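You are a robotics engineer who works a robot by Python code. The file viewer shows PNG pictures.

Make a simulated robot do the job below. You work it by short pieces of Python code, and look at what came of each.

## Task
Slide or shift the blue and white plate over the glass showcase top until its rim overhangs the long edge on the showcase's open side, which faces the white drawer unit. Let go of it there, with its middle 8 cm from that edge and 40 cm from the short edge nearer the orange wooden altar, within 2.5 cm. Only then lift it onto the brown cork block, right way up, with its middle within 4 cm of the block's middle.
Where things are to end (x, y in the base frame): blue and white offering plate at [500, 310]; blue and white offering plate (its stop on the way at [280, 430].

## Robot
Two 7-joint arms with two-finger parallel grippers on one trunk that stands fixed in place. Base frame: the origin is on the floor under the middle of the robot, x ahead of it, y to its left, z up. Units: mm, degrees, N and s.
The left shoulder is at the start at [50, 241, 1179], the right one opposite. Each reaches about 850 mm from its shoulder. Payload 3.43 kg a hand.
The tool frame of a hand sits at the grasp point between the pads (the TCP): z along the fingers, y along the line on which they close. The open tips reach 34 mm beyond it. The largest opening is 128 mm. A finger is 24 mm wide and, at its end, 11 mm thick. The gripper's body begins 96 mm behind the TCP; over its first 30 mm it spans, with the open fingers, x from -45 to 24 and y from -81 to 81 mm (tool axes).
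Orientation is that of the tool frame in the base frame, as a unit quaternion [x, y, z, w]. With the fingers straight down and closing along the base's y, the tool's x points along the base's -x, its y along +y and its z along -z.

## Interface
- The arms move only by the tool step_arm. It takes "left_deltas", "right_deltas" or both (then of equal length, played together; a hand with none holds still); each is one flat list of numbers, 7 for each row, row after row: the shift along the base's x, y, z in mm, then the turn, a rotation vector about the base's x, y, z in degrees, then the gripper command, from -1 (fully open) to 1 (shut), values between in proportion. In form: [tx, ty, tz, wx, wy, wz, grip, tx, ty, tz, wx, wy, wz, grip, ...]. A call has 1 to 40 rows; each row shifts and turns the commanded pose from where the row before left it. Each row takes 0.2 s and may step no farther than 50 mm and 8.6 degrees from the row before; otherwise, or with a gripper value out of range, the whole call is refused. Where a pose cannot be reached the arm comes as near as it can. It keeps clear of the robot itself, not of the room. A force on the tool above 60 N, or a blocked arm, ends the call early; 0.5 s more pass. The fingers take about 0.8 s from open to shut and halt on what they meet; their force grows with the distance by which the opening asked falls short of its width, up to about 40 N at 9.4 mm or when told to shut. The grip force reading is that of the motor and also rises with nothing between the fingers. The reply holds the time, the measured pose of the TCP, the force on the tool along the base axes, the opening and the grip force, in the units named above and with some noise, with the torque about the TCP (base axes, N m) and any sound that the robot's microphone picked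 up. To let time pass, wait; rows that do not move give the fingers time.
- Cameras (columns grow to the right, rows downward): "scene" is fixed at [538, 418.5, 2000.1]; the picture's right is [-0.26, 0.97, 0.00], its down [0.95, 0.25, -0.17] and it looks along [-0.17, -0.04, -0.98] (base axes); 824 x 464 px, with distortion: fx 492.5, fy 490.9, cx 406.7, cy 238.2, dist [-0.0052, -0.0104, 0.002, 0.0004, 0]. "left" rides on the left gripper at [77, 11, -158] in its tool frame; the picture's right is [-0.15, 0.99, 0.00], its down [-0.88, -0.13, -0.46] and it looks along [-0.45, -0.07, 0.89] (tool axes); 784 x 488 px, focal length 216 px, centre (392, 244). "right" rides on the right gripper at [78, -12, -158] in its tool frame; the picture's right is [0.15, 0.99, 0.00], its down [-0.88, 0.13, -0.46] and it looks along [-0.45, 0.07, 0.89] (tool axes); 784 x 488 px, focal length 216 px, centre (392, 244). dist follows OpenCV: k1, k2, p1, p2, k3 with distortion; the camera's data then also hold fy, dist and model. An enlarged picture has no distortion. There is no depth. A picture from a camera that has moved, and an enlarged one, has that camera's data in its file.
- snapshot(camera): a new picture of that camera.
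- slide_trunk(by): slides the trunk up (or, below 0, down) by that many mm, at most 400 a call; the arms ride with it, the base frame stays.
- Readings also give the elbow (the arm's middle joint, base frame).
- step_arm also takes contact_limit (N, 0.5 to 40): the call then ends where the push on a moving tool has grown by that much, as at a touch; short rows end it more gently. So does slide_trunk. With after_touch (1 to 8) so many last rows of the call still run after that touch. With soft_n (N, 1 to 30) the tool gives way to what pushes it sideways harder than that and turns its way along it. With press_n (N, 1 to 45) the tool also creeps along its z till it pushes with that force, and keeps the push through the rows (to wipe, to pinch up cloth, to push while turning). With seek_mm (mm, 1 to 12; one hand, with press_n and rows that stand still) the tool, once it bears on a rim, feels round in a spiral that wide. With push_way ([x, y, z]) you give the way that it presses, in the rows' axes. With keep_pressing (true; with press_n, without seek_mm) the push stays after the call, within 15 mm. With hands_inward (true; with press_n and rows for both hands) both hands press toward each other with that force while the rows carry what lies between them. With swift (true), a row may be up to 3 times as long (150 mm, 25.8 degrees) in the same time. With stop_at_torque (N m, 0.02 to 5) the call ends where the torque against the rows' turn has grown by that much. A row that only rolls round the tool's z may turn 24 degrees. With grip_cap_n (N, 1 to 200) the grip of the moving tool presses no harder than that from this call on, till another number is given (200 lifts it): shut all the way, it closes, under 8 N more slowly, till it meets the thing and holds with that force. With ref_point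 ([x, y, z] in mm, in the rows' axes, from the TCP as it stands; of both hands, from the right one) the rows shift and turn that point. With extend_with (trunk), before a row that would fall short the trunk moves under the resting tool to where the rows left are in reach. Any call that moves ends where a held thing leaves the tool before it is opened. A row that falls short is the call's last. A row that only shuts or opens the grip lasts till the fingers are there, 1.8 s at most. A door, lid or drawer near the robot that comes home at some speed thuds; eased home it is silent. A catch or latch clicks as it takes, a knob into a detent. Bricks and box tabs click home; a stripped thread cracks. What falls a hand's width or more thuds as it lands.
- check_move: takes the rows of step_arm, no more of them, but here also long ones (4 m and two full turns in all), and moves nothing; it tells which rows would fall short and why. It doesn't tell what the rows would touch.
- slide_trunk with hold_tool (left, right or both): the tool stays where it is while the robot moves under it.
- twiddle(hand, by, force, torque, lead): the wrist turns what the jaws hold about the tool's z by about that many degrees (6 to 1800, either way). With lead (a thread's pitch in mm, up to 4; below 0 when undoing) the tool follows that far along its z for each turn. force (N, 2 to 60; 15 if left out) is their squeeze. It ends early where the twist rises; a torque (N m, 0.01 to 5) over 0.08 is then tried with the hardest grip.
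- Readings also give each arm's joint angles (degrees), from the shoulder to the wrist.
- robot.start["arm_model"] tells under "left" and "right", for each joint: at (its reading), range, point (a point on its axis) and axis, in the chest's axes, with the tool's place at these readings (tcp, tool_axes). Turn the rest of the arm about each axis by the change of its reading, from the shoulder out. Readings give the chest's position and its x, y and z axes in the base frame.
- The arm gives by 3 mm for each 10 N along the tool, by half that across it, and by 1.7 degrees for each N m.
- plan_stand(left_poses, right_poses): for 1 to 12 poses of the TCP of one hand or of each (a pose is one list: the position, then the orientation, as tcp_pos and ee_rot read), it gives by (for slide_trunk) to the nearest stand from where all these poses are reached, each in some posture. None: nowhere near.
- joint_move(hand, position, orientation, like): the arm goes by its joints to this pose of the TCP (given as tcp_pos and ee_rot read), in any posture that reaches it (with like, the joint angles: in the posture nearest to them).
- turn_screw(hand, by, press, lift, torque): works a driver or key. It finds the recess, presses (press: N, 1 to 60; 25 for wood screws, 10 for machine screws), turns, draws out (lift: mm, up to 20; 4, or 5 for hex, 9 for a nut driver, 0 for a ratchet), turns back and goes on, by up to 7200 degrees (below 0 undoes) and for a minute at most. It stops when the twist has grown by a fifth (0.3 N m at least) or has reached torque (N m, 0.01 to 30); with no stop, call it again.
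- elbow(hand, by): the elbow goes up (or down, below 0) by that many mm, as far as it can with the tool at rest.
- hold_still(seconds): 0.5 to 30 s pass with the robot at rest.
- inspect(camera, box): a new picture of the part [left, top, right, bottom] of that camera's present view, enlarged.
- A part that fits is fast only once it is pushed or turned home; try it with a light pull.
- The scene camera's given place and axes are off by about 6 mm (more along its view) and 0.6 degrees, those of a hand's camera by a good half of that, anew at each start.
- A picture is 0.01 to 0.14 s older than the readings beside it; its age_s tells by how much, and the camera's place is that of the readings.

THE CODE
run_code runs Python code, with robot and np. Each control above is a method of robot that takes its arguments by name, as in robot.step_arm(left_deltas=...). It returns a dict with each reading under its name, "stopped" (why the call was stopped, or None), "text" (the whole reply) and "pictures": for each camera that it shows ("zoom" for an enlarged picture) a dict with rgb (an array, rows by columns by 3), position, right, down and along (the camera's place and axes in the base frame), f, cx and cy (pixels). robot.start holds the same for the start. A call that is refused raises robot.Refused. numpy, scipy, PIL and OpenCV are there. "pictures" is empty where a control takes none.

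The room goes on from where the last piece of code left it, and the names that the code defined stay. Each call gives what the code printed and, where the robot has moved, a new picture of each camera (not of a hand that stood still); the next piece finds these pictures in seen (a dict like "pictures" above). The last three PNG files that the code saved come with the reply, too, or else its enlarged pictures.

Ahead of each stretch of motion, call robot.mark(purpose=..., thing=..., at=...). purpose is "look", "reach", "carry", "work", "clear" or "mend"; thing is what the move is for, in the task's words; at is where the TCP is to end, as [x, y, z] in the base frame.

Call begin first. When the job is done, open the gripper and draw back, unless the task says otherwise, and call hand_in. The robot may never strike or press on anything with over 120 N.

Request:
begin()

```text
The code runs in /workdir/runs/start0.
time_s: 0.0
left_tcp_pos: [138.3, 506.4, 1166.1]
left_ee_rot: [0.001, 1.0, 0.0, 0.0]
left_force: [-0.8, 0.5, 0.9]
left_wrist_torque: [-0.03, 0.01, 0.0]
left_opening: 128.0
left_gripper_force: 0.0
left_joint angles: [110.5, 8.2, 53.4, 115.9, 55.4, 108.4, 43.4]
left_elbow: [330.6, 303.2, 1295.9]
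right_tcp_pos: [371.3, 19.4, 1189.1]
right_ee_rot: [0.0, 1.0, 0.0, -0.001]
right_force: [0.4, 0.5, 0.9]
right_wrist_torque: [0.01, -0.02, -0.02]
right_opening: 128.1
right_gripper_force: 0.0
right_joint angles: [124.7, 8.2, -86.5, 83.5, 123.7, -101.1, 79.8]
right_elbow: [303.4, -267.0, 1355.6]
trunk travel left (down, up): [-350.0, 51.0]
chest position: [-0.5, 0.5, 1178.6]
chest axes: [[1.0, 0.0, 0.0], [0.0, 1.0, 0.0], [0.0, 0.0, 1.0]]
at 0 s; pictures: scene, right, left
```

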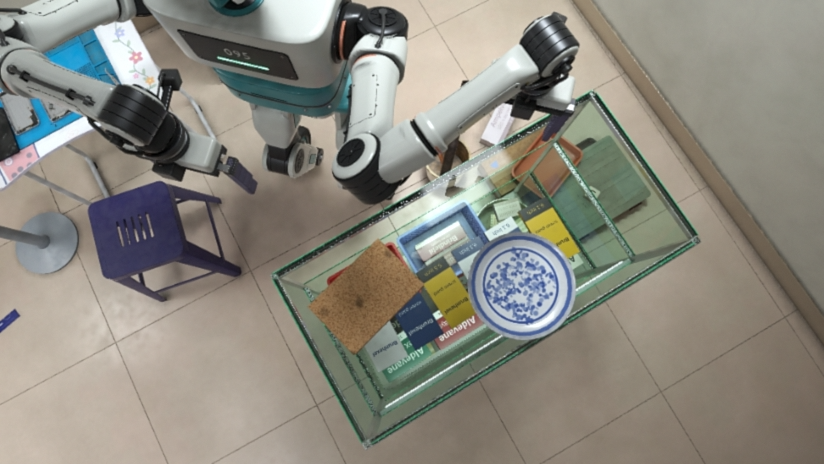

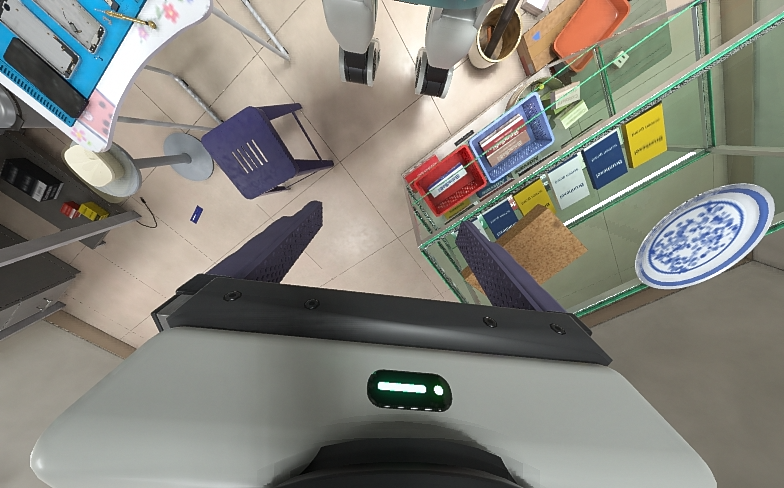

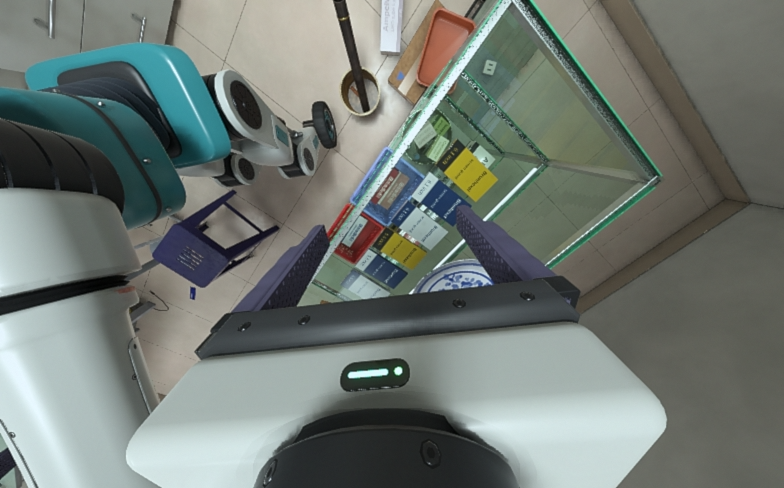

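```python
import json
st=robot.start
print(st.keys())
for k,v in st['pictures'].items():
    print(k,{a:(b if a!='rgb' else b.shape) for a,b in v.items()})
print(st['arm_model'])
print(st['text'])
from PIL import Image
r=robot.inspect(camera='scene',box=[440,210,610,360])
print({a:(b if a!='rgb' else b.shape) for a,b in r['pictures']['zoom'].items()})
r=robot.inspect(camera='scene',box=[260,210,450,380])
r=robot.inspect(camera='right',box=[610,160,784,310])
```

```text
dict_keys(['stopped', 'text', 'time_s', 'left_tcp_pos', 'left_ee_rot', 'left_force', 'left_wrist_torque', 'left_opening', 'left_gripper_force', 'left_joint angles', 'left_elbow', 'right_tcp_pos', 'right_ee_rot', 'right_force', 'right_wrist_torque', 'right_opening', 'right_gripper_force', 'right_joint angles', 'right_elbow', 'trunk travel left (down, up)', 'chest position', 'chest axes', 'pictures', 'arm_model'])
scene {'position': array([ 538. ,  418.5, 2000.1]), 'right': array([-0.2583,  0.9661,  0.    ]), 'down': array([ 0.9515,  0.2545, -0.1728]), 'along': array([-0.1669, -0.0446, -0.985 ]), 'f': 492.5, 'cx': 406.7, 'cy': 238.2, 'fy': 490.9, 'dist': array([-0.0052, -0.0104,  0.002 ,  0.0004,  0.    ]), 'model': 'radial', 'age_s': 0.101, 'rgb': (464, 824, 3)}
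right {'position': array([ 294.7,    7.8, 1346.6]), 'right': array([-0.1473,  0.9891, -0.    ]), 'down': array([0.8805, 0.1311, 0.4555]), 'along': array([ 0.4506,  0.0671, -0.8902]), 'f': 216.3, 'cx': 392.0, 'cy': 244.0, 'age_s': 0.033, 'rgb': (488, 784, 3)}
left {'position': array([  62.1,  518.2, 1325. ]), 'right': array([0.146 , 0.9893, 0.001 ]), 'down': array([ 0.8806, -0.1305,  0.4554]), 'along': array([ 0.4506, -0.0657, -0.8902]), 'f': 216.3, 'cx': 392.0, 'cy': 244.0, 'age_s': 0.046, 'rgb': (488, 784, 3)}
{'left': {'at': [110.52, 8.19, 53.37, 115.91, 55.43, 108.35, 43.42], 'range': [[-66.0, 170.0], [-23.0, 147.0], [-147.0, 147.0], [2.0, 144.0], [-164.0, 164.0], [-115.0, 115.0], [-172.0, 172.0]], 'point': [[50.0, 176.7, 0.0], [50.0, 241.1, 0.0], [136.2, 254.4, 32.3], [331.0, 301.2, 117.9], [278.8, 373.3, 159.0], [138.1, 506.4, 223.2], [138.1, 506.4, 168.2]], 'axis': [[0.0, -1.0, 0.0], [-0.3506, 0.0, 0.9365], [-0.927, -0.1424, -0.347], [-0.2018, -0.5906, 0.7813], [0.6894, -0.6523, -0.315], [-0.6873, -0.7263, -0.0002], [0.0, -0.0003, 1.0]], 'slides': [False, False, False, False, False, False, False], 'tcp': [138.1, 506.4, -12.8], 'tool_axes': [[-1.0, 0.0, 0.0], [0.0, 1.0, 0.0003], [0.0, 0.0003, -1.0]]}, 'right': {'at': [124.68, 8.2, -86.55, 83.53, 123.73, -101.14, 79.79], 'range': [[-66.0, 170.0], [-23.0, 147.0], [-147.0, 147.0], [2.0, 144.0], [-164.0, 164.0], [-115.0, 115.0], [-172.0, 172.0]], 'point': [[50.0, -176.8, 0.0], [50.0, -241.2, 0.0], [125.7, -254.4, 52.4], [304.0, -265.6, 177.2], [336.7, -178.0, 206.6], [372.2, 19.0, 246.0], [372.2, 19.0, 191.0]], 'axis': [[0.0, -1.0, 0.0], [0.5689, 0.0, -0.8224], [0.814, -0.1427, 0.5631], [-0.575, -0.0596, 0.816], [0.174, 0.9656, 0.1932], [0.9841, -0.1774, 0.0001], [0.0001, 0.0, -1.0]], 'slides': [False, False, False, False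, False, False, False], 'tcp': [372.2, 19.0, 10.0], 'tool_axes': [[-1.0, 0.0001, -0.0001], [0.0001, 1.0, 0.0], [0.0001, 0.0, -1.0]]}}
time_s: 0.0
left_tcp_pos: [138.3, 506.4, 1166.1]
left_ee_rot: [0.001, 1.0, 0.0, 0.0]
left_force: [-0.8, 0.5, 0.9]
left_wrist_torque: [-0.03, 0.01, 0.0]
left_opening: 128.0
left_gripper_force: 0.0
left_joint angles: [110.5, 8.2, 53.4, 115.9, 55.4, 108.4, 43.4]
left_elbow: [330.6, 303.2, 1295.9]
right_tcp_pos: [371.3, 19.4, 1189.1]
right_ee_rot: [0.0, 1.0, 0.0, -0.001]
right_force: [0.4, 0.5, 0.9]
right_wrist_torque: [0.01, -0.02, -0.02]
right_opening: 128.1
right_gripper_force: 0.0
right_joint angles: [124.7, 8.2, -86.5, 83.5, 123.7, -101.1, 79.8]
right_elbow: [303.4, -267.0, 1355.6]
trunk travel left (down, up): [-350.0, 51.0]
chest position: [-0.5, 0.5, 1178.6]
chest axes: [[1.0, 0.0, 0.0], [0.0, 1.0, 0.0], [0.0, 0.0, 1.0]]
{'position': array([ 538. ,  418.5, 2000.1]), 'right': array([-0.2583,  0.9661,  0.    ]), 'down': array([ 0.9515,  0.2545, -0.1728]), 'along': array([-0.1669, -0.0446, -0.985 ]), 'f': 1504.0, 'cx': 50.4, 'cy': 87.0, 'age_s': 0.101, 'rgb': (460, 824, 3)}
at 0 s; pictures: 002_zoom.png, 003_zoom.png, 004_zoom.png
```

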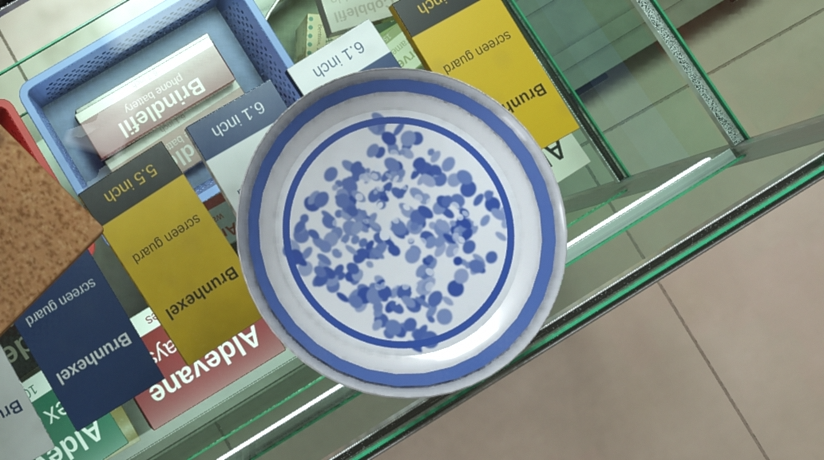

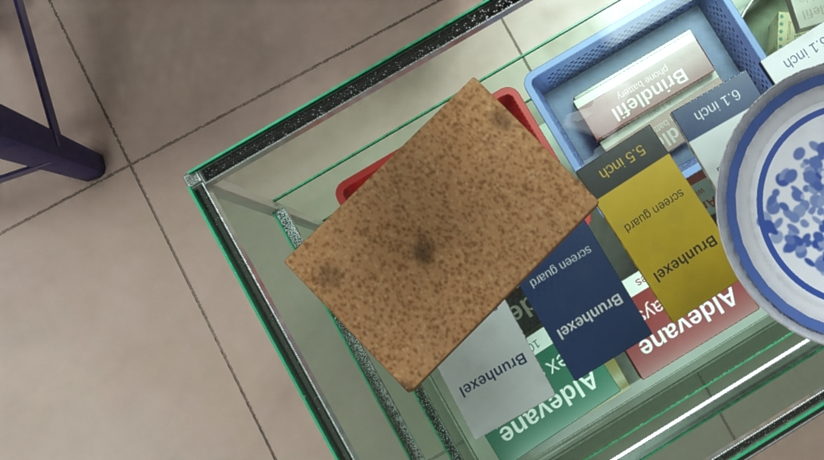

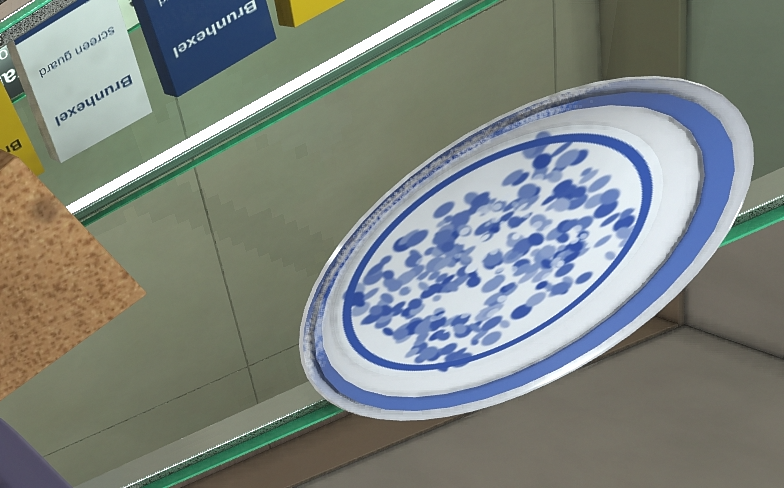

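```python
import cv2
def ray(c,u,v):
    fy=c.get('fy',c['f'])
    if 'dist' in c:
        K=np.array([[c['f'],0,c['cx']],[0,fy,c['cy']],[0,0,1.]])
        x,y=cv2.undistortPoints(np.array([[[u,v]]],float),K,np.array(c['dist'],float))[0,0]
    else:
        x,y=(u-c['cx'])/c['f'],(v-c['cy'])/fy
    d=x*np.array(c['right'])+y*np.array(c['down'])+np.array(c['along'])
    return np.array(c['position'],float),d/np.linalg.norm(d)
def onz(c,u,v,z):
    p,d=ray(c,u,v); return p+d*(z-p[2])/d[2]
def proj(c,P):
    P=np.atleast_2d(P)-np.array(c['position'])
    x=P@c['right']/(P@c['along']); y=P@c['down']/(P@c['along'])
    if 'dist' in c:
        k1,k2,p1,p2,k3=c['dist']; r2=x*x+y*y; k=1+k1*r2+k2*r2**2+k3*r2**3
        x,y=x*k+2*p1*x*y+p2*(r2+2*x*x), y*k+p1*(r2+2*y*y)+2*p2*x*y
    return np.c_[x*c['f']+c['cx'],y*c.get('fy',c['f'])+c['cy']]
def tri(*obs):
    A=np.zeros((3,3));b=np.zeros(3);R=[ray(*o) for o in obs]
    for p,d in R:
        M=np.eye(3)-np.outer(d,d);A+=M;b+=M@p
    X=np.linalg.solve(A,b)
    return X.round(1),[round(float(np.linalg.norm(np.cross(X-p,d))),1) for p,d in R]
S,L,Rr=[st['pictures'][k] for k in('scene','left','right')]
print('A near-right',tri((S,273,275),(Rr,419,247)))
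print('B near-left',tri((S,594,91),(L,519,-8)))
print('C far-left',tri((S,700,240),(L,662,178)))
print('cork',tri((S,424,286),(Rr,587,250)),tri((S,379,239),(Rr,543,205)))
print('plate',tri((S,522,286),(Rr,712,236)))
Z={}
def zoom(name,cam,box):
    r=robot.inspect(camera=cam,box=box);Z[name]=r['pictures']['zoom'];return Z[name]
zoom('r_cork','right',[400,170,610,330]);zoom('l_show','left',[460,0,700,230]);zoom('s_left','scene',[540,70,720,260])
```

```text
A near-right (array([511.4, 103.4, 912.9]), [1.8, 1.8])
B near-left (array([-59.9, 684. , 982. ]), [5.2, 5.2])
C far-left (array([198.5, 989.5, 931.9]), [7.3, 7.3])
cork (array([448.9, 434.2, 956.7]), [2.5, 2.5]) (array([374.7, 313.1, 941.3]), [1.3, 1.3])
plate (array([388.2, 633.4, 971. ]), [11.5, 11.5])
at 0 s; pictures: 005_zoom.png, 006_zoom.png, 007_zoom.png
```

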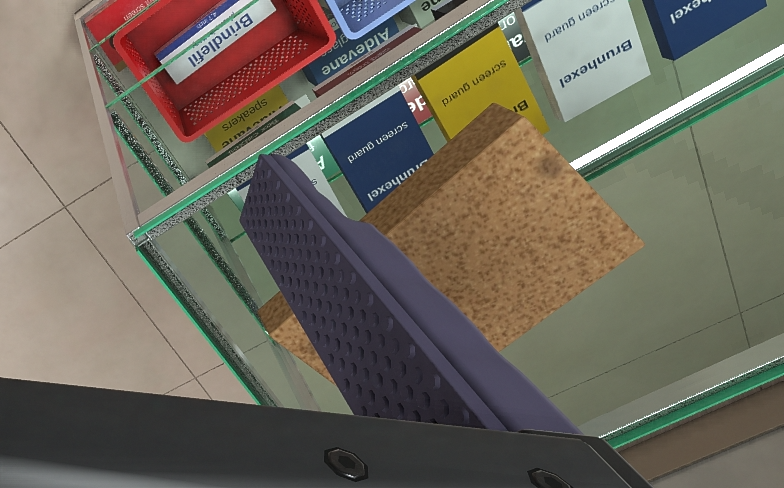

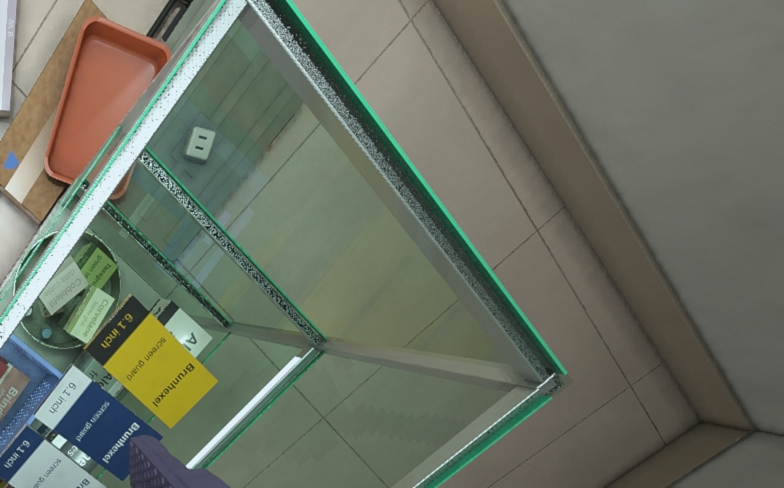

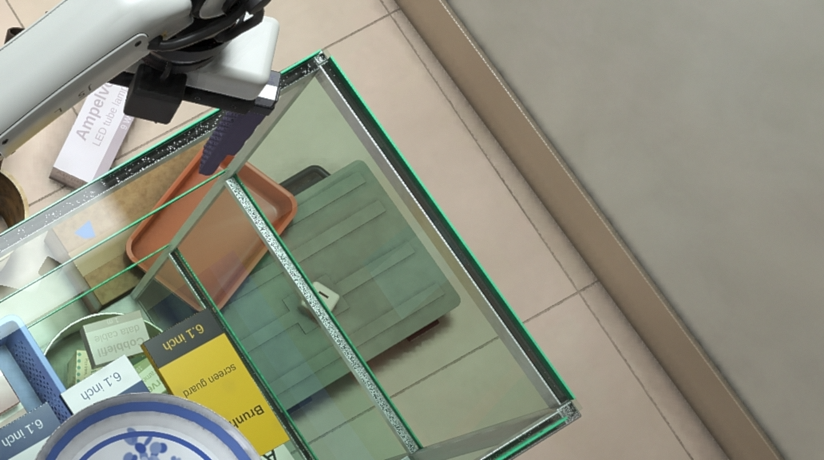

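```python
zoom('s_plate','scene',[460,222,590,352]);zoom('s_cork','scene',[260,210,450,380]);zoom('r_plate','right',[610,160,784,310])
zc,zr=Z['s_cork'],Z['r_cork']
print('A',tri((zc,186,176),(zr,127,236)))
print('cork top L-far',tri((zc,598,204),(zr,643,243)))
print('cork top L-near',tri((zc,474,78),(zr,520,115)))
print('C',tri((Z['s_left'],582,415),(Z['l_show'],569,376)))
for z in (900,920,940):
    print(z,'A',onz(zc,186,176,z).round(),'B',onz(Z['s_left'],322,50,z).round(),'C',onz(Z['s_left'],582,415,z).round(),'D',onz(S,366,448,z).round())
    print('   C left',onz(Z['l_show'],569,376,z).round(),'A right',onz(zr,127,236,z).round())
for z in (940,950,960):
    P=np.array([onz(zc,*p,z) for p in [(474,78),(598,204),(412,392),(285,262)]]);print(z,P.round(),P.mean(0).round(),np.linalg.norm(P-np.roll(P,1,0),axis=1).round())
```

```text
A (array([512. , 100.7, 915.1]), [1.2, 1.2])
cork top L-far (array([447.7, 433.6, 957.4]), [2.3, 2.3])
cork top L-near (array([376.3, 312.3, 955. ]), [1.8, 1.8])
C (array([199.3, 996.2, 927.2]), [6.6, 6.6])
900 A [511.  97. 900.] B [-115.  707.  900.] C [ 186. 1017.  900.] D [809. 402. 900.]
   C left [ 212. 1020.  900.] A right [521. 103. 900.]
920 A [511. 103. 920.] B [-103.  702.  920.] C [ 192. 1006.  920.] D [804. 402. 920.]
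   C left [204. 996. 920.] A right [510.  99. 920.]
940 A [512. 109. 940.] B [-91. 696. 940.] C [198. 995. 940.] D [799. 403. 940.]
   C left [197. 973. 940.] A right [500.  95. 940.]
940 [[376. 310. 940.]
 [448. 433. 940.]
 [627. 330. 940.]
 [557. 205. 940.]] [502. 320. 940.] [209. 143. 206. 143.]
950 [[377. 311. 950.]
 [449. 433. 950.]
 [626. 331. 950.]
 [556. 207. 950.]] [502. 321. 950.] [207. 141. 204. 142.]
960 [[379. 312. 960.]
 [450. 433. 960.]
 [625. 332. 960.]
 [556. 209. 960.]] [503. 321. 960.] [205. 140. 202. 141.]
at 0 s; pictures: 008_zoom.png, 009_zoom.png, 010_zoom.png
```

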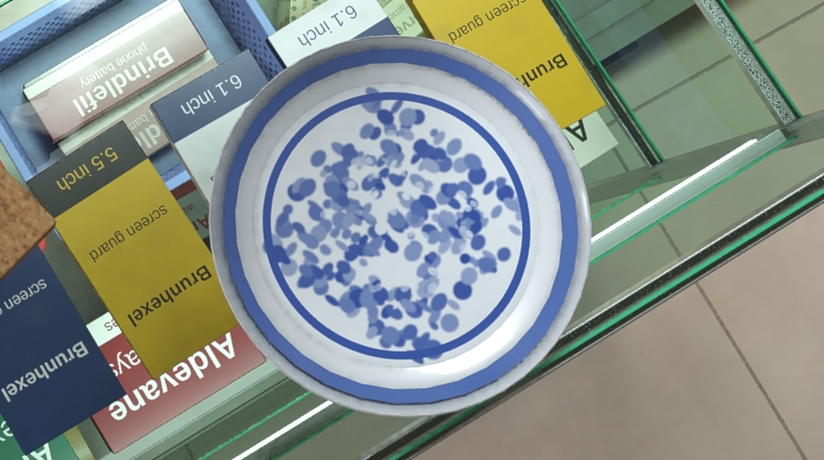

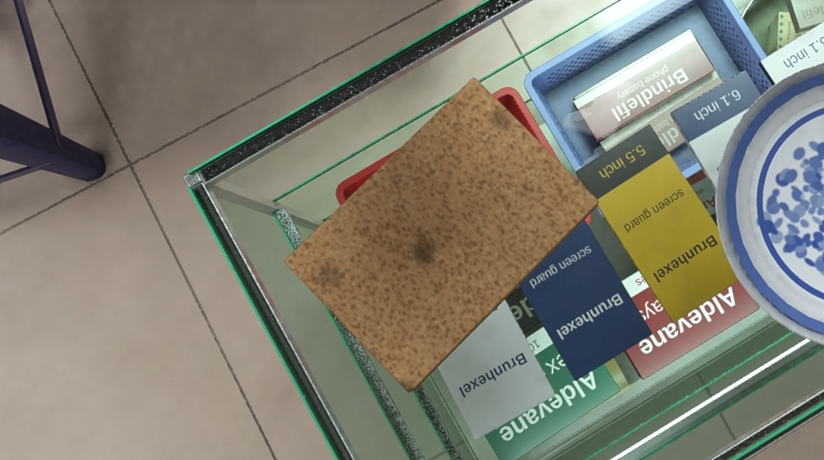

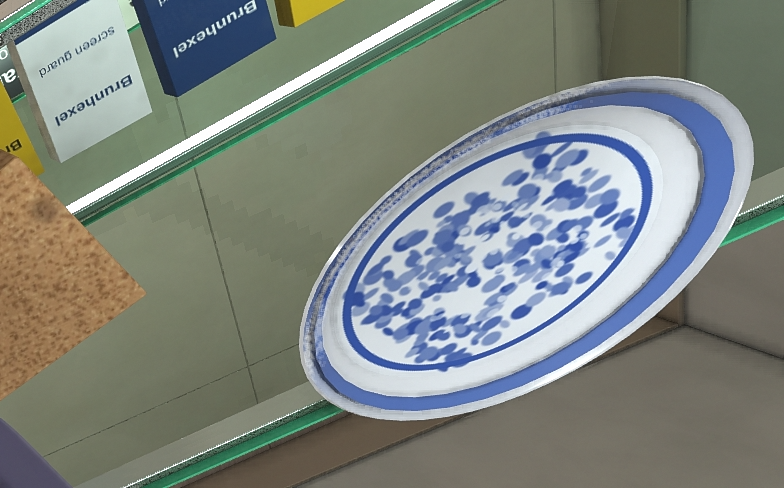

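```python
from scipy.optimize import least_squares
sp,rp=Z['s_plate'],Z['r_plate']
rim_s=[(211,228),(222,165),(262,95),(320,52),(392,36),(470,50),(540,98),(580,160),(591,225),(580,292),(535,363),(470,405),(405,415),(330,401),(268,360),(225,295)]
rim_r=[(300,345),(312,290),(352,230),(420,168),(500,118),(580,86),(640,76),(700,85),(740,118),(753,165),(740,215),(690,280),(600,355),(500,405),(420,421),(350,414),(312,386)]
in_s=[(263,225),(398,92),(530,225),(398,359),(303,131),(491,130),(492,319),(303,319)]
in_r=[(344,315),(654,185),(590,133),(430,371),(400,219),(500,154),(600,287),(520,349)]
def fitc(obs,x0):
    def res(x):
        o=[]
        for c,pts in obs:
            for p in pts:
                P=onz(c,*p,x[2]);o.append(np.hypot(P[0]-x[0],P[1]-x[1])-x[3])
        return o
    r=least_squares(res,x0);return r.x.round(1),np.round(r.fun,1)
print(fitc([(sp,rim_s),(rp,rim_r)],[390,640,950,115]))
print(fitc([(sp,in_s),(rp,in_r)],[390,640,930,80]))
def fitz(c,pts,z):
    P=np.array([onz(c,*p,z)[:2] for p in pts])
    r=least_squares(lambda x:np.hypot(*(P-x[:2]).T)-x[2],[*P.mean(0),100]);return r.x.round(1),round(float(np.std(r.fun)),2)
for z in (925,935,945,955,965):
    print(z,'rim',fitz(sp,rim_s,z),fitz(rp,rim_r,z),'in',fitz(sp,in_s,z),fitz(rp,in_r,z))
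# features
for a,b in [((275,249),(355,298)),((381,117),(542,160)),((463,291),(550,289)),((450,323),(519,313)),((470,220),(575,247)),((391,246),(470,267))]:
    print(tri((sp,*a),(rp,*b)))
zoom('l_plate','left',[400,240,520,310]);zoom('r_plate2','right',[630,215,710,295]);zoom('r_plate3','right',[700,175,784,255])
```

```text
(array([395.8, 630.3, 970.3, 113.1]), array([ 0.2, -2.2, -2.6, -2. , -1.8, -0.9, -0.2,  0.4, -1.2, -1.9, -1.6,
       -0.4, -0.3,  1.4,  2. ,  1.4, -1. , -0. ,  0.1, -0. ,  1.1,  2.6,
        2.7,  1.5, -0.1,  0.7,  1.7, -0.7, -0.1,  1.6,  0.1,  0.1, -0.5]))
(array([396. , 629.7, 961.7,  80. ]), array([ 0.5, -1.4, -1. ,  0.7, -2.5,  0.5, -1.6,  1.8, -0.9,  0.3,  2.8,
       -1.7, -0.3,  1.1, -1.6,  3.3]))
925 rim (array([390.7, 639.5, 117.4]), 1.2) (array([407.1, 705.4, 127.2]), 1.0) in (array([392.1, 637. ,  82.4]), 1.19) (array([404.6, 689.4,  87.9]), 1.78)
935 rim (array([392. , 637.4, 116.3]), 1.19) (array([404.4, 688.8, 124.2]), 0.97) in (array([393.4, 635. ,  81.6]), 1.18) (array([402. , 673.2,  85.8]), 1.74)
945 rim (array([393.4, 635.4, 115.2]), 1.17) (array([401.8, 672.3, 121.2]), 0.95) in (array([394.8, 632.9,  80.9]), 1.17) (array([399.4, 657. ,  83.7]), 1.7)
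955 rim (array([394.8, 633.3, 114.1]), 1.16) (array([399.1, 655.7, 118.2]), 0.93) in (array([396.1, 630.9,  80.1]), 1.16) (array([396.7, 640.9,  81.6]), 1.65)
965 rim (array([396.2, 631.2, 113. ]), 1.15) (array([396.4, 639.2, 115.2]), 0.9) in (array([397.5, 628.9,  79.3]), 1.15) (array([394.1, 624.7,  79.6]), 1.61)
(array([429.7, 563.1, 961.3]), [0.9, 0.9])
(array([334.2, 607. , 960.4]), [2.5, 2.5])
(array([415.5, 680.2, 957.5]), [10.3, 10.3])
(array([435.2, 677.5, 955.8]), [11.0, 11.0])
(array([380.5, 672.7, 959.1]), [3.0, 3.0])
(array([405.5, 632.6, 950.8]), [4.3, 4.3])
at 0 s; pictures: 011_zoom.png, 012_zoom.png, 013_zoom.png
```

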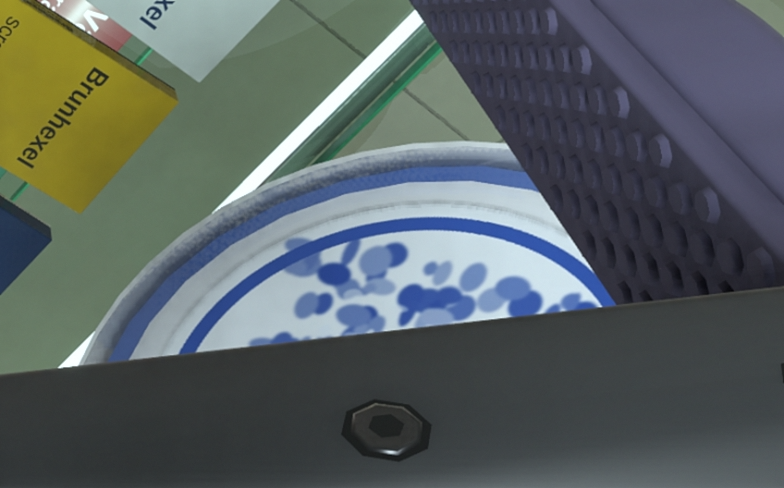

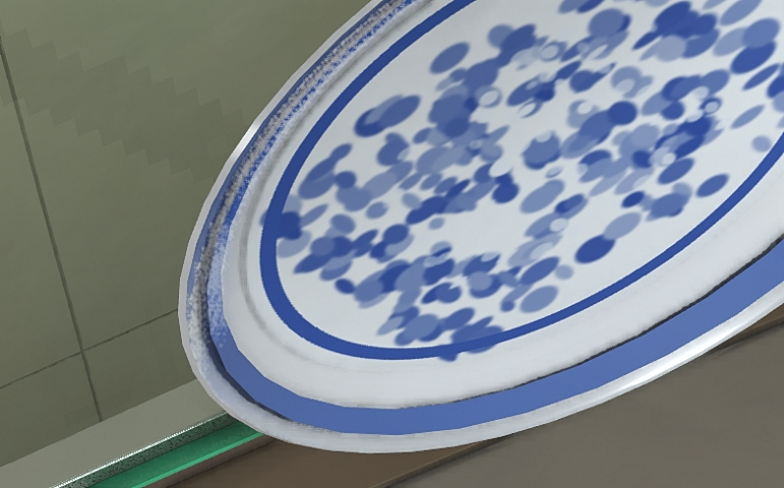

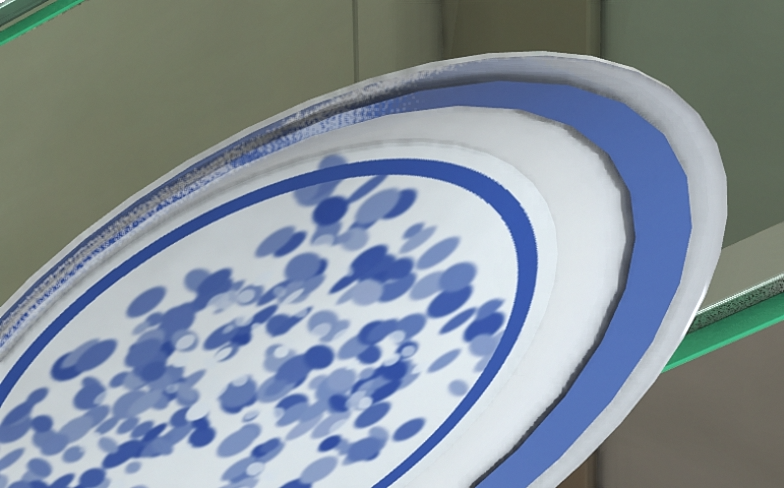

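```python
zoom('s1','scene',[395,180,605,300]);zoom('r1','right',[480,60,720,210]);zoom('l1','left',[320,110,520,300])
```

```text
at 0 s; pictures: 014_zoom.png, 015_zoom.png, 016_zoom.png
```

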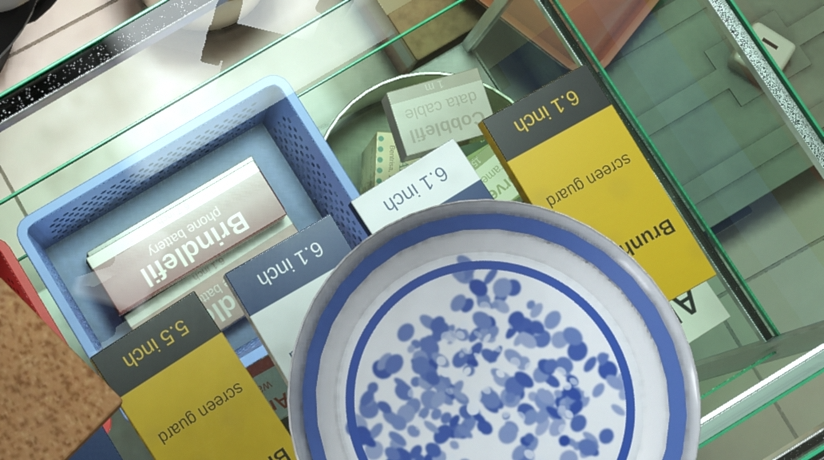

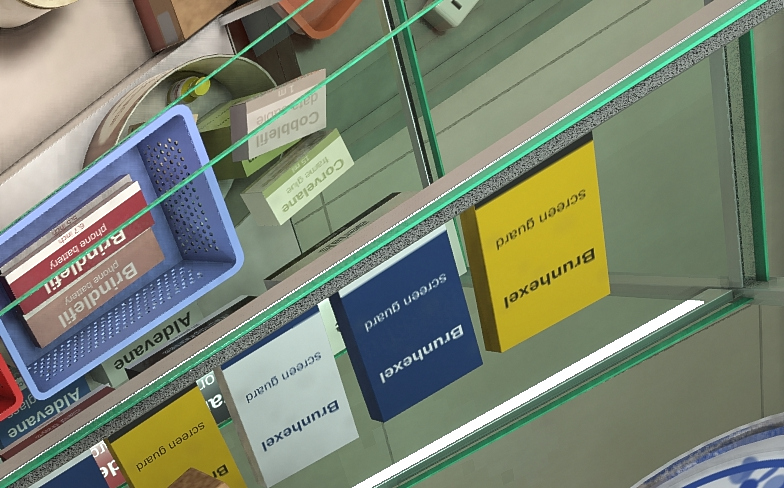

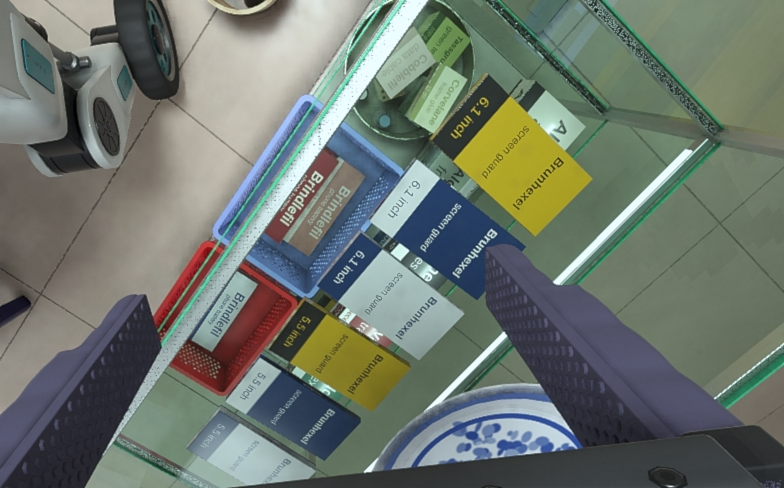

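```python
def rect(c,z,x0,x1,y0,y1,s):
    # rows: x, cols: y
    xs=np.arange(x0,x1,s);ys=np.arange(y0,y1,s)
    X,Y=np.meshgrid(xs,ys,indexing='ij')
    P=np.c_[X.ravel(),Y.ravel(),np.full(X.size,z)]
    uv=proj(c,P); bad=((P-c['position'])@c['along'])<=1; uv[bad]=-100
    uv=uv.reshape(*X.shape,2).astype(np.float32)
    return cv2.remap(c['rgb'],uv[...,0],uv[...,1],cv2.INTER_CUBIC)
for n,c in (('s',S),('l',L),('r',Rr)):
    Image.fromarray(rect(c,0,-1000,1400,-1200,2000,3.2)).save(f'floor_{n}.png')
```

```text
at 0 s; pictures: floor_s.png, floor_l.png, floor_r.png
```

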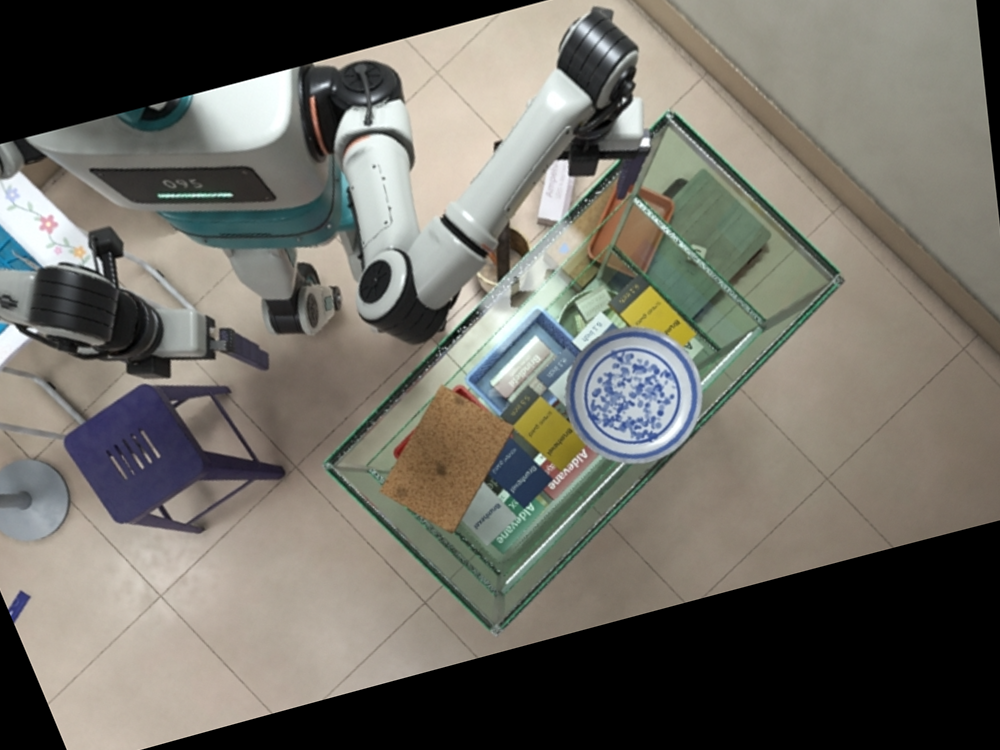

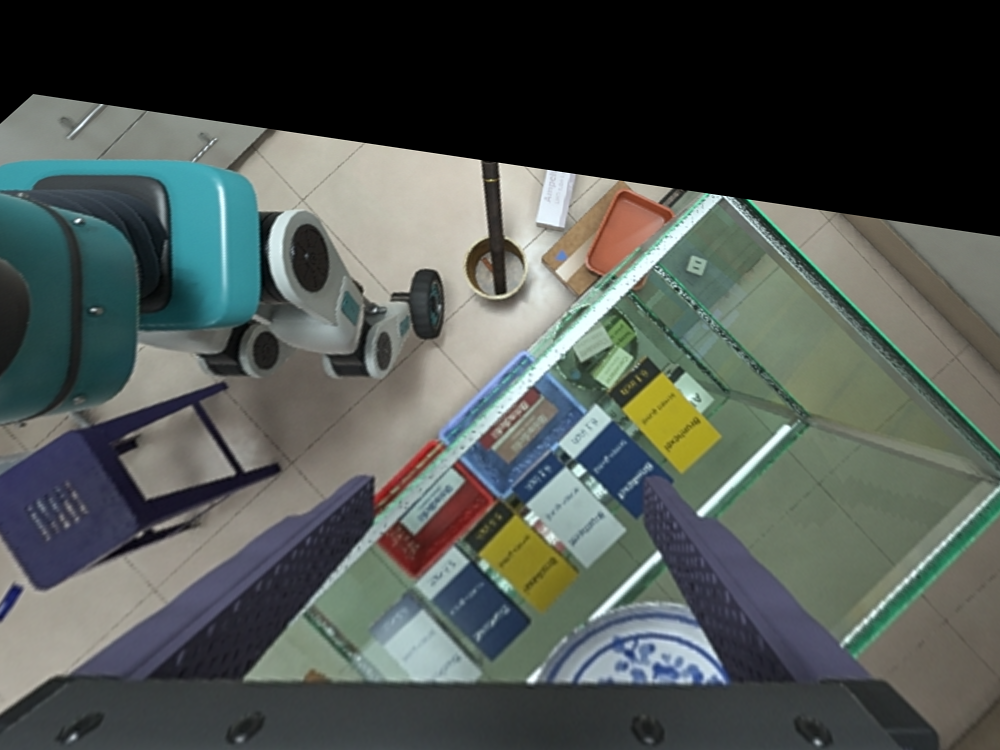

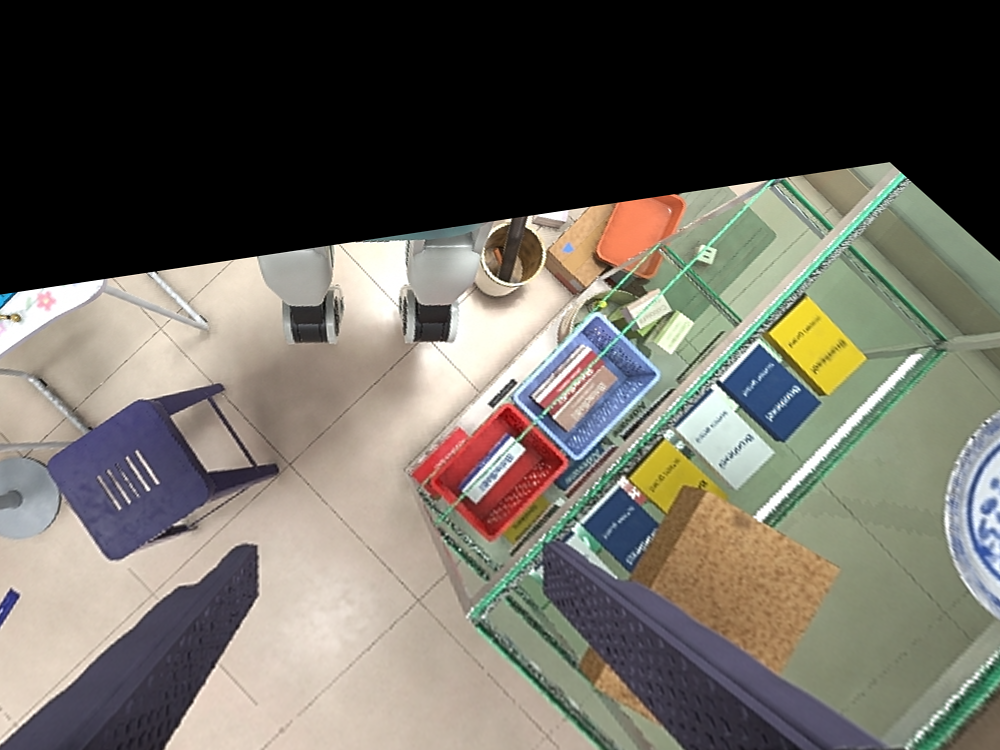

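```python
from scipy.spatial.transform import Rotation as Ro
def fl(c,u,v):
    return tuple(proj(c,np.array([-1000+v*3.2,-1200+u*3.2,0]))[0])
s1,r1,l1=Z['s1'],Z['r1'],Z['l1']
lp=Z['l_plate']
# (camera id, picture, u, v)
pts={
 't1':[('s',S,*fl(S,292,464)),('r',Rr,*fl(Rr,286,463))],
 't2':[('s',S,*fl(S,426,603)),('r',Rr,*fl(Rr,418,601))],
 't3':[('s',Z['s_left'],580,290),('l',Z['l_show'],538,230)],
 'tape':[('s',S,*fl(S,565,249)),('l',L,*fl(L,562,257)),('r',Rr,*fl(Rr,568,248))],
 'foot':[('s',S,*fl(S,283,471)),('l',L,*fl(L,278,467)),('r',Rr,*fl(Rr,276,469))],
 'y1':[('s',s1,586,66),('l',l1,487,72)],
 'y2':[('s',s1,483,120),('l',l1,433,142)],
 'y3':[('s',s1,716,276),('l',l1,592,178),('r',r1,610,294)],
 'y4':[('l',l1,537,236),('r',r1,501,352)],
 'y5':[('s',s1,609,105),('l',l1,509,96),('r',r1,593,141)],
 'y6':[('s',s1,506,163),('l',l1,454,161),('r',r1,475,210)],
 'w1':[('s',s1,452,139),('l',l1,418,158)],
 'b1':[('s',s1,329,214),('l',l1,364,233)],
 'b2':[('s',s1,225,274),('l',l1,318,285)],
 'b3':[('l',l1,464,313),('r',r1,359,437)],
 'q1':[('s',s1,194,291),('l',l1,304,298)],
 'A':[('s',zc,186,176),('r',zr,127,236)],
 'C':[('s',Z['s_left'],582,415),('l',Z['l_show'],569,376)],
 'k1':[('s',zc,598,204),('r',zr,643,243)],
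 'k2':[('s',zc,474,78),('r',zr,520,115)],
 'p1':[('s',sp,275,249),('r',rp,355,298)],
 'p2':[('s',sp,381,117),('r',rp,542,160),('l',lp,334,273)],
 'p3':[('s',sp,463,291),('r',Z['r_plate2'],595,246)],
 'p4':[('s',sp,391,246),('r',Z['r_plate2'],503,188)],
}
def adj(c,x):
    c=dict(c);R=Ro.from_rotvec(np.radians(x[3:6]))
    c['position']=np.array(c['position'])+x[:3]
    for k in('right','down','along'):c[k]=R.apply(c[k])
    return c
names=list(pts);X0=np.array([tri(*[o[1:] for o in pts[n]])[0] for n in names])
ci={'s':0,'l':6,'r':12}
def res(x,verbose=False):
    o=[];X=x[18:].reshape(-1,3)
    for n,P in zip(names,X):
        for k,c,u,v in pts[n]:
            cc=adj(c,x[ci[k]:ci[k]+6]);sig=1.5 if c['f']>600 else 0.7
            e=(proj(cc,P)[0]-(u,v));o+=list(e/sig)
            if verbose and np.hypot(*e)/sig>1.5:print(n,k,e.round(1))
        if n in('t1','t2','t3'):o.append(P[2]/1)
    o.append((X[names.index('A')][2]-X[names.index('C')][2])/1.5)
    o.append((X[names.index('k1')][2]-X[names.index('k2')][2])/1)
    o+=list(x[0:3]/[4,4,8])+list(x[3:6]/.4)+list(x[6:9]/2.5)+list(x[9:12]/.25)+list(x[12:15]/2.5)+list(x[15:18]/.25)
    return np.array(o)
r=least_squares(res,np.r_[np.zeros(18),X0.ravel()],loss='soft_l1');res(r.x,True)
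print(r.x[:18].reshape(3,6).round(2))
for n,P in zip(names,r.x[18:].reshape(-1,3)):print(n,P.round(1))
dS,dL,dR=r.x[:6],r.x[6:12],r.x[12:18]
print(fitc([(adj(sp,dS),rim_s),(adj(rp,dR),rim_r)],[390,640,950,115]))
print(fitc([(adj(sp,dS),in_s),(adj(rp,dR),in_r)],[390,640,930,80]))
```

```text
t2 r [1.5 1. ]
t3 s [198.6 296.5]
t3 l [-1.8 -1. ]
y1 s [-2.5 -0.1]
y3 l [1.3 0.3]
b1 s [4.2 0.5]
[[-1.65  0.99  2.94 -0.41 -0.19 -0.52]
 [-1.43  1.15  0.96 -0.05  0.33  0.42]
 [ 2.7  -1.72 -2.98  0.08 -0.03 -0.44]]
t1 [ 482.8 -282.5   -0. ]
t2 [ 9.325e+02  1.438e+02 -1.000e-01]
t3 [1.2170e+02 1.8555e+03 2.0000e-01]
tape [-176.9  595.2   55.2]
foot [ 504.7 -324.6  -34.5]
y1 [ 94.5 702.7 635.5]
y2 [158.  636.3 651. ]
y3 [227.3 826.1 641.6]
y4 [289.3 761.8 641.4]
y5 [122.1 724.6 644.5]
y6 [183.6 660.9 643.3]
w1 [174.9 619.3 640.9]
b1 [253.7 545.7 647.8]
b2 [315.5 480.  643.3]
b3 [381.9 668.2 644.5]
q1 [332.6 459.8 639.8]
A [511.8  95.3 918.4]
C [ 198.4 1001.8  916.9]
k1 [450.7 427.7 959.1]
k2 [378.7 306.5 958.9]
p1 [434.3 557.1 962. ]
p2 [339.9 602.4 961.8]
p3 [429.4 671.5 959.3]
p4 [413.9 624.5 959. ]
(array([401.3, 624.8, 970.6, 112.7]), array([-0.5, -2.2, -1.6, -0.3,  0.4,  1.4,  1.9,  2. , -0.1, -1.4, -1.9,
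       -1.2, -1.5, -0.1,  0.6,  0.2,  0.1,  0.7,  0.3, -0.5,  0.1,  1.1,
        0.9, -0.5, -2. , -0.9,  0.5, -1.3,  0.2,  2.5,  1.3,  1.4,  0.7]))
(array([401.3, 624.2, 962.2,  79.6]), array([-0.1,  0.4, -0. , -0.4, -1.7,  2.3, -1.8,  0.4,  0.5, -1.7,  0.9,
       -0.4, -0.1,  0. , -2.2,  3.8]))
at 0 s; pictures: none, as the robot has not moved
```

```python
pts['t3']=[('s',Z['s_left'],580,290),('l',Z['l_show'],415,18)]
del pts['foot']
names=list(pts);X0=np.array([tri(*[o[1:] for o in pts[n]])[0] for n in names])
r=least_squares(res,np.r_[np.zeros(18),X0.ravel()],loss='soft_l1');res(r.x,True)
print(r.x[:18].reshape(3,6).round(2))
PT=dict(zip(names,r.x[18:].reshape(-1,3)))
for n in('A','C','k1','k2','p1','p2','p3','p4'):print(n,PT[n].round(1))
dS,dL,dR=r.x[:6],r.x[6:12],r.x[12:18]
print(fitc([(adj(sp,dS),rim_s),(adj(rp,dR),rim_r)],[390,640,950,115])[0])
print(fitc([(adj(sp,dS),in_s),(adj(rp,dR),in_r)],[390,640,930,80])[0])
for z in (910,915,920,925,930):print(z,proj(adj(zr,dR),[*PT['k2'][:2],z]).round(1))
zt=PT['A'][2]
A=onz(adj(zc,dS),186,176,zt);B=onz(adj(Z['s_left'],dS),322,50,zt);C=onz(adj(Z['s_left'],dS),582,415,zt);D=onz(adj(S,dS),366,448,zt)
u=(B-A)/np.linalg.norm(B-A);n_=np.array([u[1],-u[0],0]);print(A,B,C,D,u,'stop',A+400*u+80*n_)
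K=np.array([onz(adj(zc,dS),*p,PT['k1'][2]) for p in [(474,78),(598,204),(412,392),(285,262)]]);print(K.round(),K.mean(0))
zoom('a','right',[520,195,580,240]);zoom('b','right',[625,240,690,300]);zoom('c','left',[400,255,470,300])
```

```text
t2 r [1.1 0.6]
t3 s [2.6 0.9]
b1 s [3.9 0.5]
[[-2.01  0.37 -1.14 -0.39 -0.17 -0.47]
 [-1.59 -0.02  2.55 -0.01  0.14  0.21]
 [ 3.54 -0.12 -2.45  0.16 -0.05 -0.44]]
A [511.2  97.1 923.1]
C [200.3 996.7 922.3]
k1 [450.7 427.3 962.5]
k2 [379.2 306.8 962.3]
p1 [434.3 555.7 965.8]
p2 [340.4 600.2 965.7]
p3 [429.5 669.1 963.5]
p4 [414.1 622.5 963. ]
[401.5 622.7 974.6 111.9]
[401.5 622.2 966.3  79.1]
910 [[470.2  91.4]]
915 [[474.5  93.4]]
920 [[478.9  95.5]]
925 [[483.4  97.7]]
930 [[488.   99.9]]
[510.08253308  96.92192206 923.1499029 ] [-94.73852723 697.69784812 923.1499029 ] [201.04059691 996.79359121 923.1499029 ] [804.15823138 393.19145781 923.1499029 ] [-0.70947534  0.70473026  0.        ] stop [282.67081811 435.57205405 923.1499029 ]
[[380. 307. 963.]
 [452. 427. 963.]
 [626. 324. 963.]
 [556. 203. 963.]] [503.10018988 315.25423266 962.53981192]
at 0 s; pictures: 017_zoom.png, 018_zoom.png, 019_zoom.png
```

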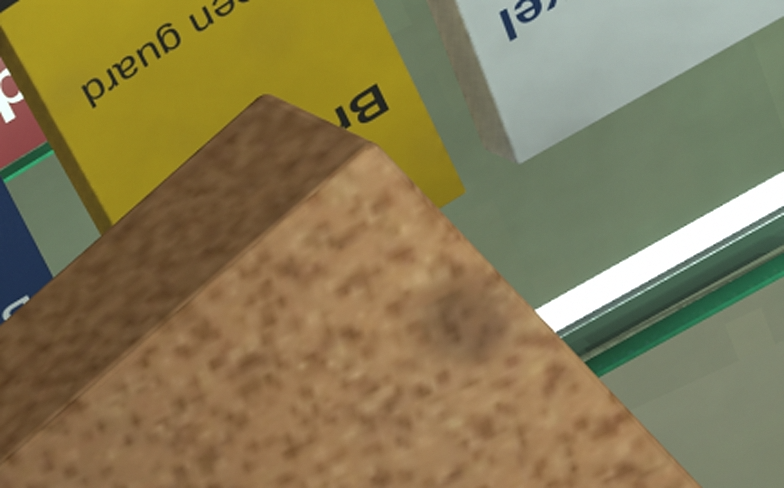

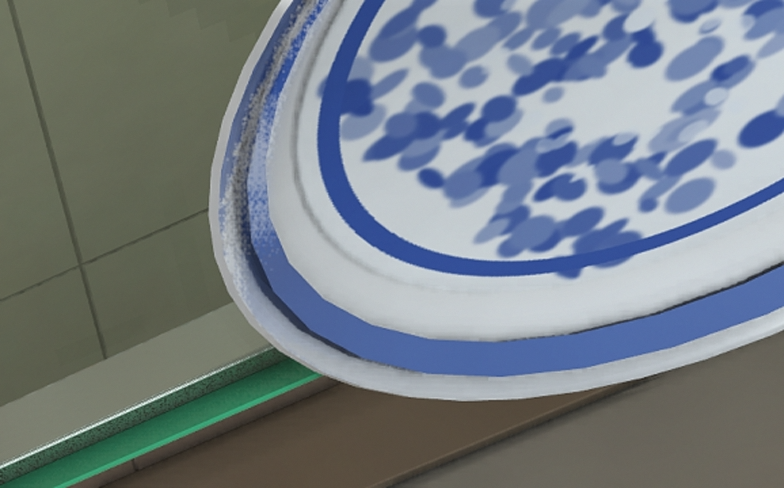

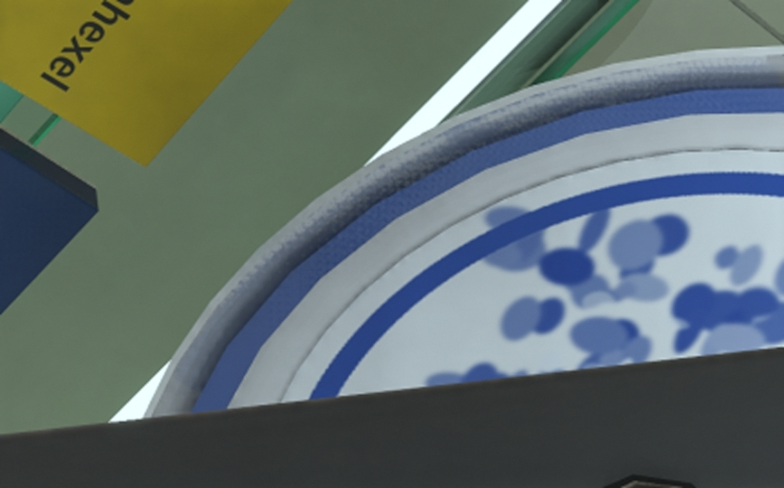

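```python
def Rt(z,x):
    z=np.array(z,float);z/=np.linalg.norm(z);x=np.array(x,float);x-=z*(x@z);x/=np.linalg.norm(x)
    return Ro.from_matrix(np.c_[x,np.cross(z,x),z])
UP=np.array([0,0,1.])
def hv(az):return np.array([np.cos(np.radians(az)),np.sin(np.radians(az)),0])
def Rpush(o,t):
    t=np.radians(t);return Rt(np.sin(t)*o-np.cos(t)*UP,-o)
def Rgrip(az,pitch,side):
    p=np.radians(pitch);h=hv(az)
    return Rt(np.cos(p)*h-np.sin(p)*UP,side*np.cross(UP,h))   # side +1: camera on the left of the approach
last=robot.start
def pose(h,r=None):
    r=r or last
    return np.array(r[h+'_tcp_pos'],float),Ro.from_quat(r[h+'_ee_rot'])
def longrows(h,ps,g=-1):
    p,R=pose(h);o=[]
    for q,Q in ps:
        o+=list(np.array(q)-p)+list(np.degrees((Q*R.inv()).as_rotvec()))+[g];p,R=np.array(q),Q
    return [float(v) for v in o]
P0=np.array([401,622,0.]);P1=np.array([281,432,0.]);P2=np.array([501,312,0.])
o=(P0-P1)/np.linalg.norm(P0-P1);print(o,np.linalg.norm(P0-P1))
Rp=Rpush(o,22)
ps=[(P0+132*o+1055*UP,Rp),(P0+130*o+986*UP,Rp),(P1+110*o+986*UP,Rp),(P1+140*o+1100*UP,Rp)]
print(robot.check_move(left_deltas=longrows('left',ps))['text'])
for az in (60,70,80):
  for pitch in (10,25):
    for side in (1,-1):
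        Q=Rgrip(az,pitch,side);h=hv(az);zt_=Q.apply([0,0,1]);g=P1-110*h+970*UP
        ps=[(g-70*zt_,Q),(g,Q),(g+70*UP,Q),(P2-110*h+1040*UP,Q),(P2-110*h+996*UP,Q),(P2-110*h+996*UP-80*zt_,Q)]
        print(az,pitch,side,robot.check_move(right_deltas=longrows('right',ps))['text'])
```

```text
[0.53399299 0.8454889  0.        ] 224.72205054244233
every row is in reach
60 10 1 right hand would fall short: row 1, 2, 3, 4 (row 1: the arm would meet the robot's body; short by 193.0 mm and 43.0 degrees; another posture of the arm reaches the last pose; with extend_with the robot looks for a place from which the rows are in reach)
60 10 -1 right hand would fall short: row 1, 2, 3, 4, 5, 6 (row 1: the arm would meet the robot's body; short by 238.0 mm and 99.0 degrees; another posture of the arm reaches the last pose; with extend_with the robot looks for a place from which the rows are in reach)
60 25 1 right hand would fall short: row 1, 2, 3, 4 (row 1: the arm would meet the robot's body; short by 179.0 mm and 35.0 degrees; another posture of the arm reaches the last pose; with extend_with the robot looks for a place from which the rows are in reach)
60 25 -1 right hand would fall short: row 1, 2, 3, 4, 5, 6 (row 1: the arm would meet the robot's body; short by 212.0 mm and 88.0 degrees; another posture of the arm reaches the last pose; with extend_with the robot looks for a place from which the rows are in reach)
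70 10 1 right hand would fall short: row 1, 2, 3, 4 (row 1: the arm would meet the robot's body; short by 139.0 mm and 33.0 degrees; another posture of the arm reaches the last pose; with extend_with the robot looks for a place from which the rows are in reach)
70 10 -1 right hand would fall short: row 1, 2, 3, 4, 5, 6 (row 1: the arm would meet the robot's body; short by 221.0 mm and 103.0 degrees; another posture of the arm reaches the last pose; with extend_with the robot looks for a place from which the rows are in reach)
70 25 1 right hand would fall short: row 1, 2, 3, 4 (row 1: the arm would meet the robot's body; short by 126.0 mm and 25.0 degrees; another posture of the arm reaches the last pose; with extend_with the robot looks for a place from which the rows are in reach)
70 25 -1 right hand would fall short: row 1, 2, 3, 4, 5, 6 (row 1: the arm would meet the robot's body; short by 193.0 mm and 91.0 degrees; another posture of the arm reaches the last pose; with extend_with the robot looks for a place from which the rows are in reach)
80 10 1 right hand would fall short: row 1, 2, 3 (row 1: the arm would meet the robot's body; short by 36.0 mm and 9.0 degrees; another posture of the arm reaches the last pose; with extend_with the robot looks for a place from which the rows are in reach)
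80 10 -1 right hand would fall short: row 1, 2, 3, 4, 5, 6 (row 1: the arm would meet the robot's body; short by 205.0 mm and 105.0 degrees; another posture of the arm reaches the last pose; with extend_with the robot looks for a place from which the rows are in reach)
80 25 1 right hand would fall short: row 1, 2, 3 (row 1: the arm would meet the robot's body; short by 50.0 mm and 10.0 degrees; another posture of the arm reaches the last pose; with extend_with the robot looks for a place from which the rows are in reach)
80 25 -1 right hand would fall short: row 1, 2, 3, 4 (row 1: the arm would meet the robot's body; short by 172.0 mm and 90.0 degrees; another posture of the arm reaches the last pose; with extend_with the robot looks for a place from which the rows are in reach)
at 0 s; pictures: scene
```

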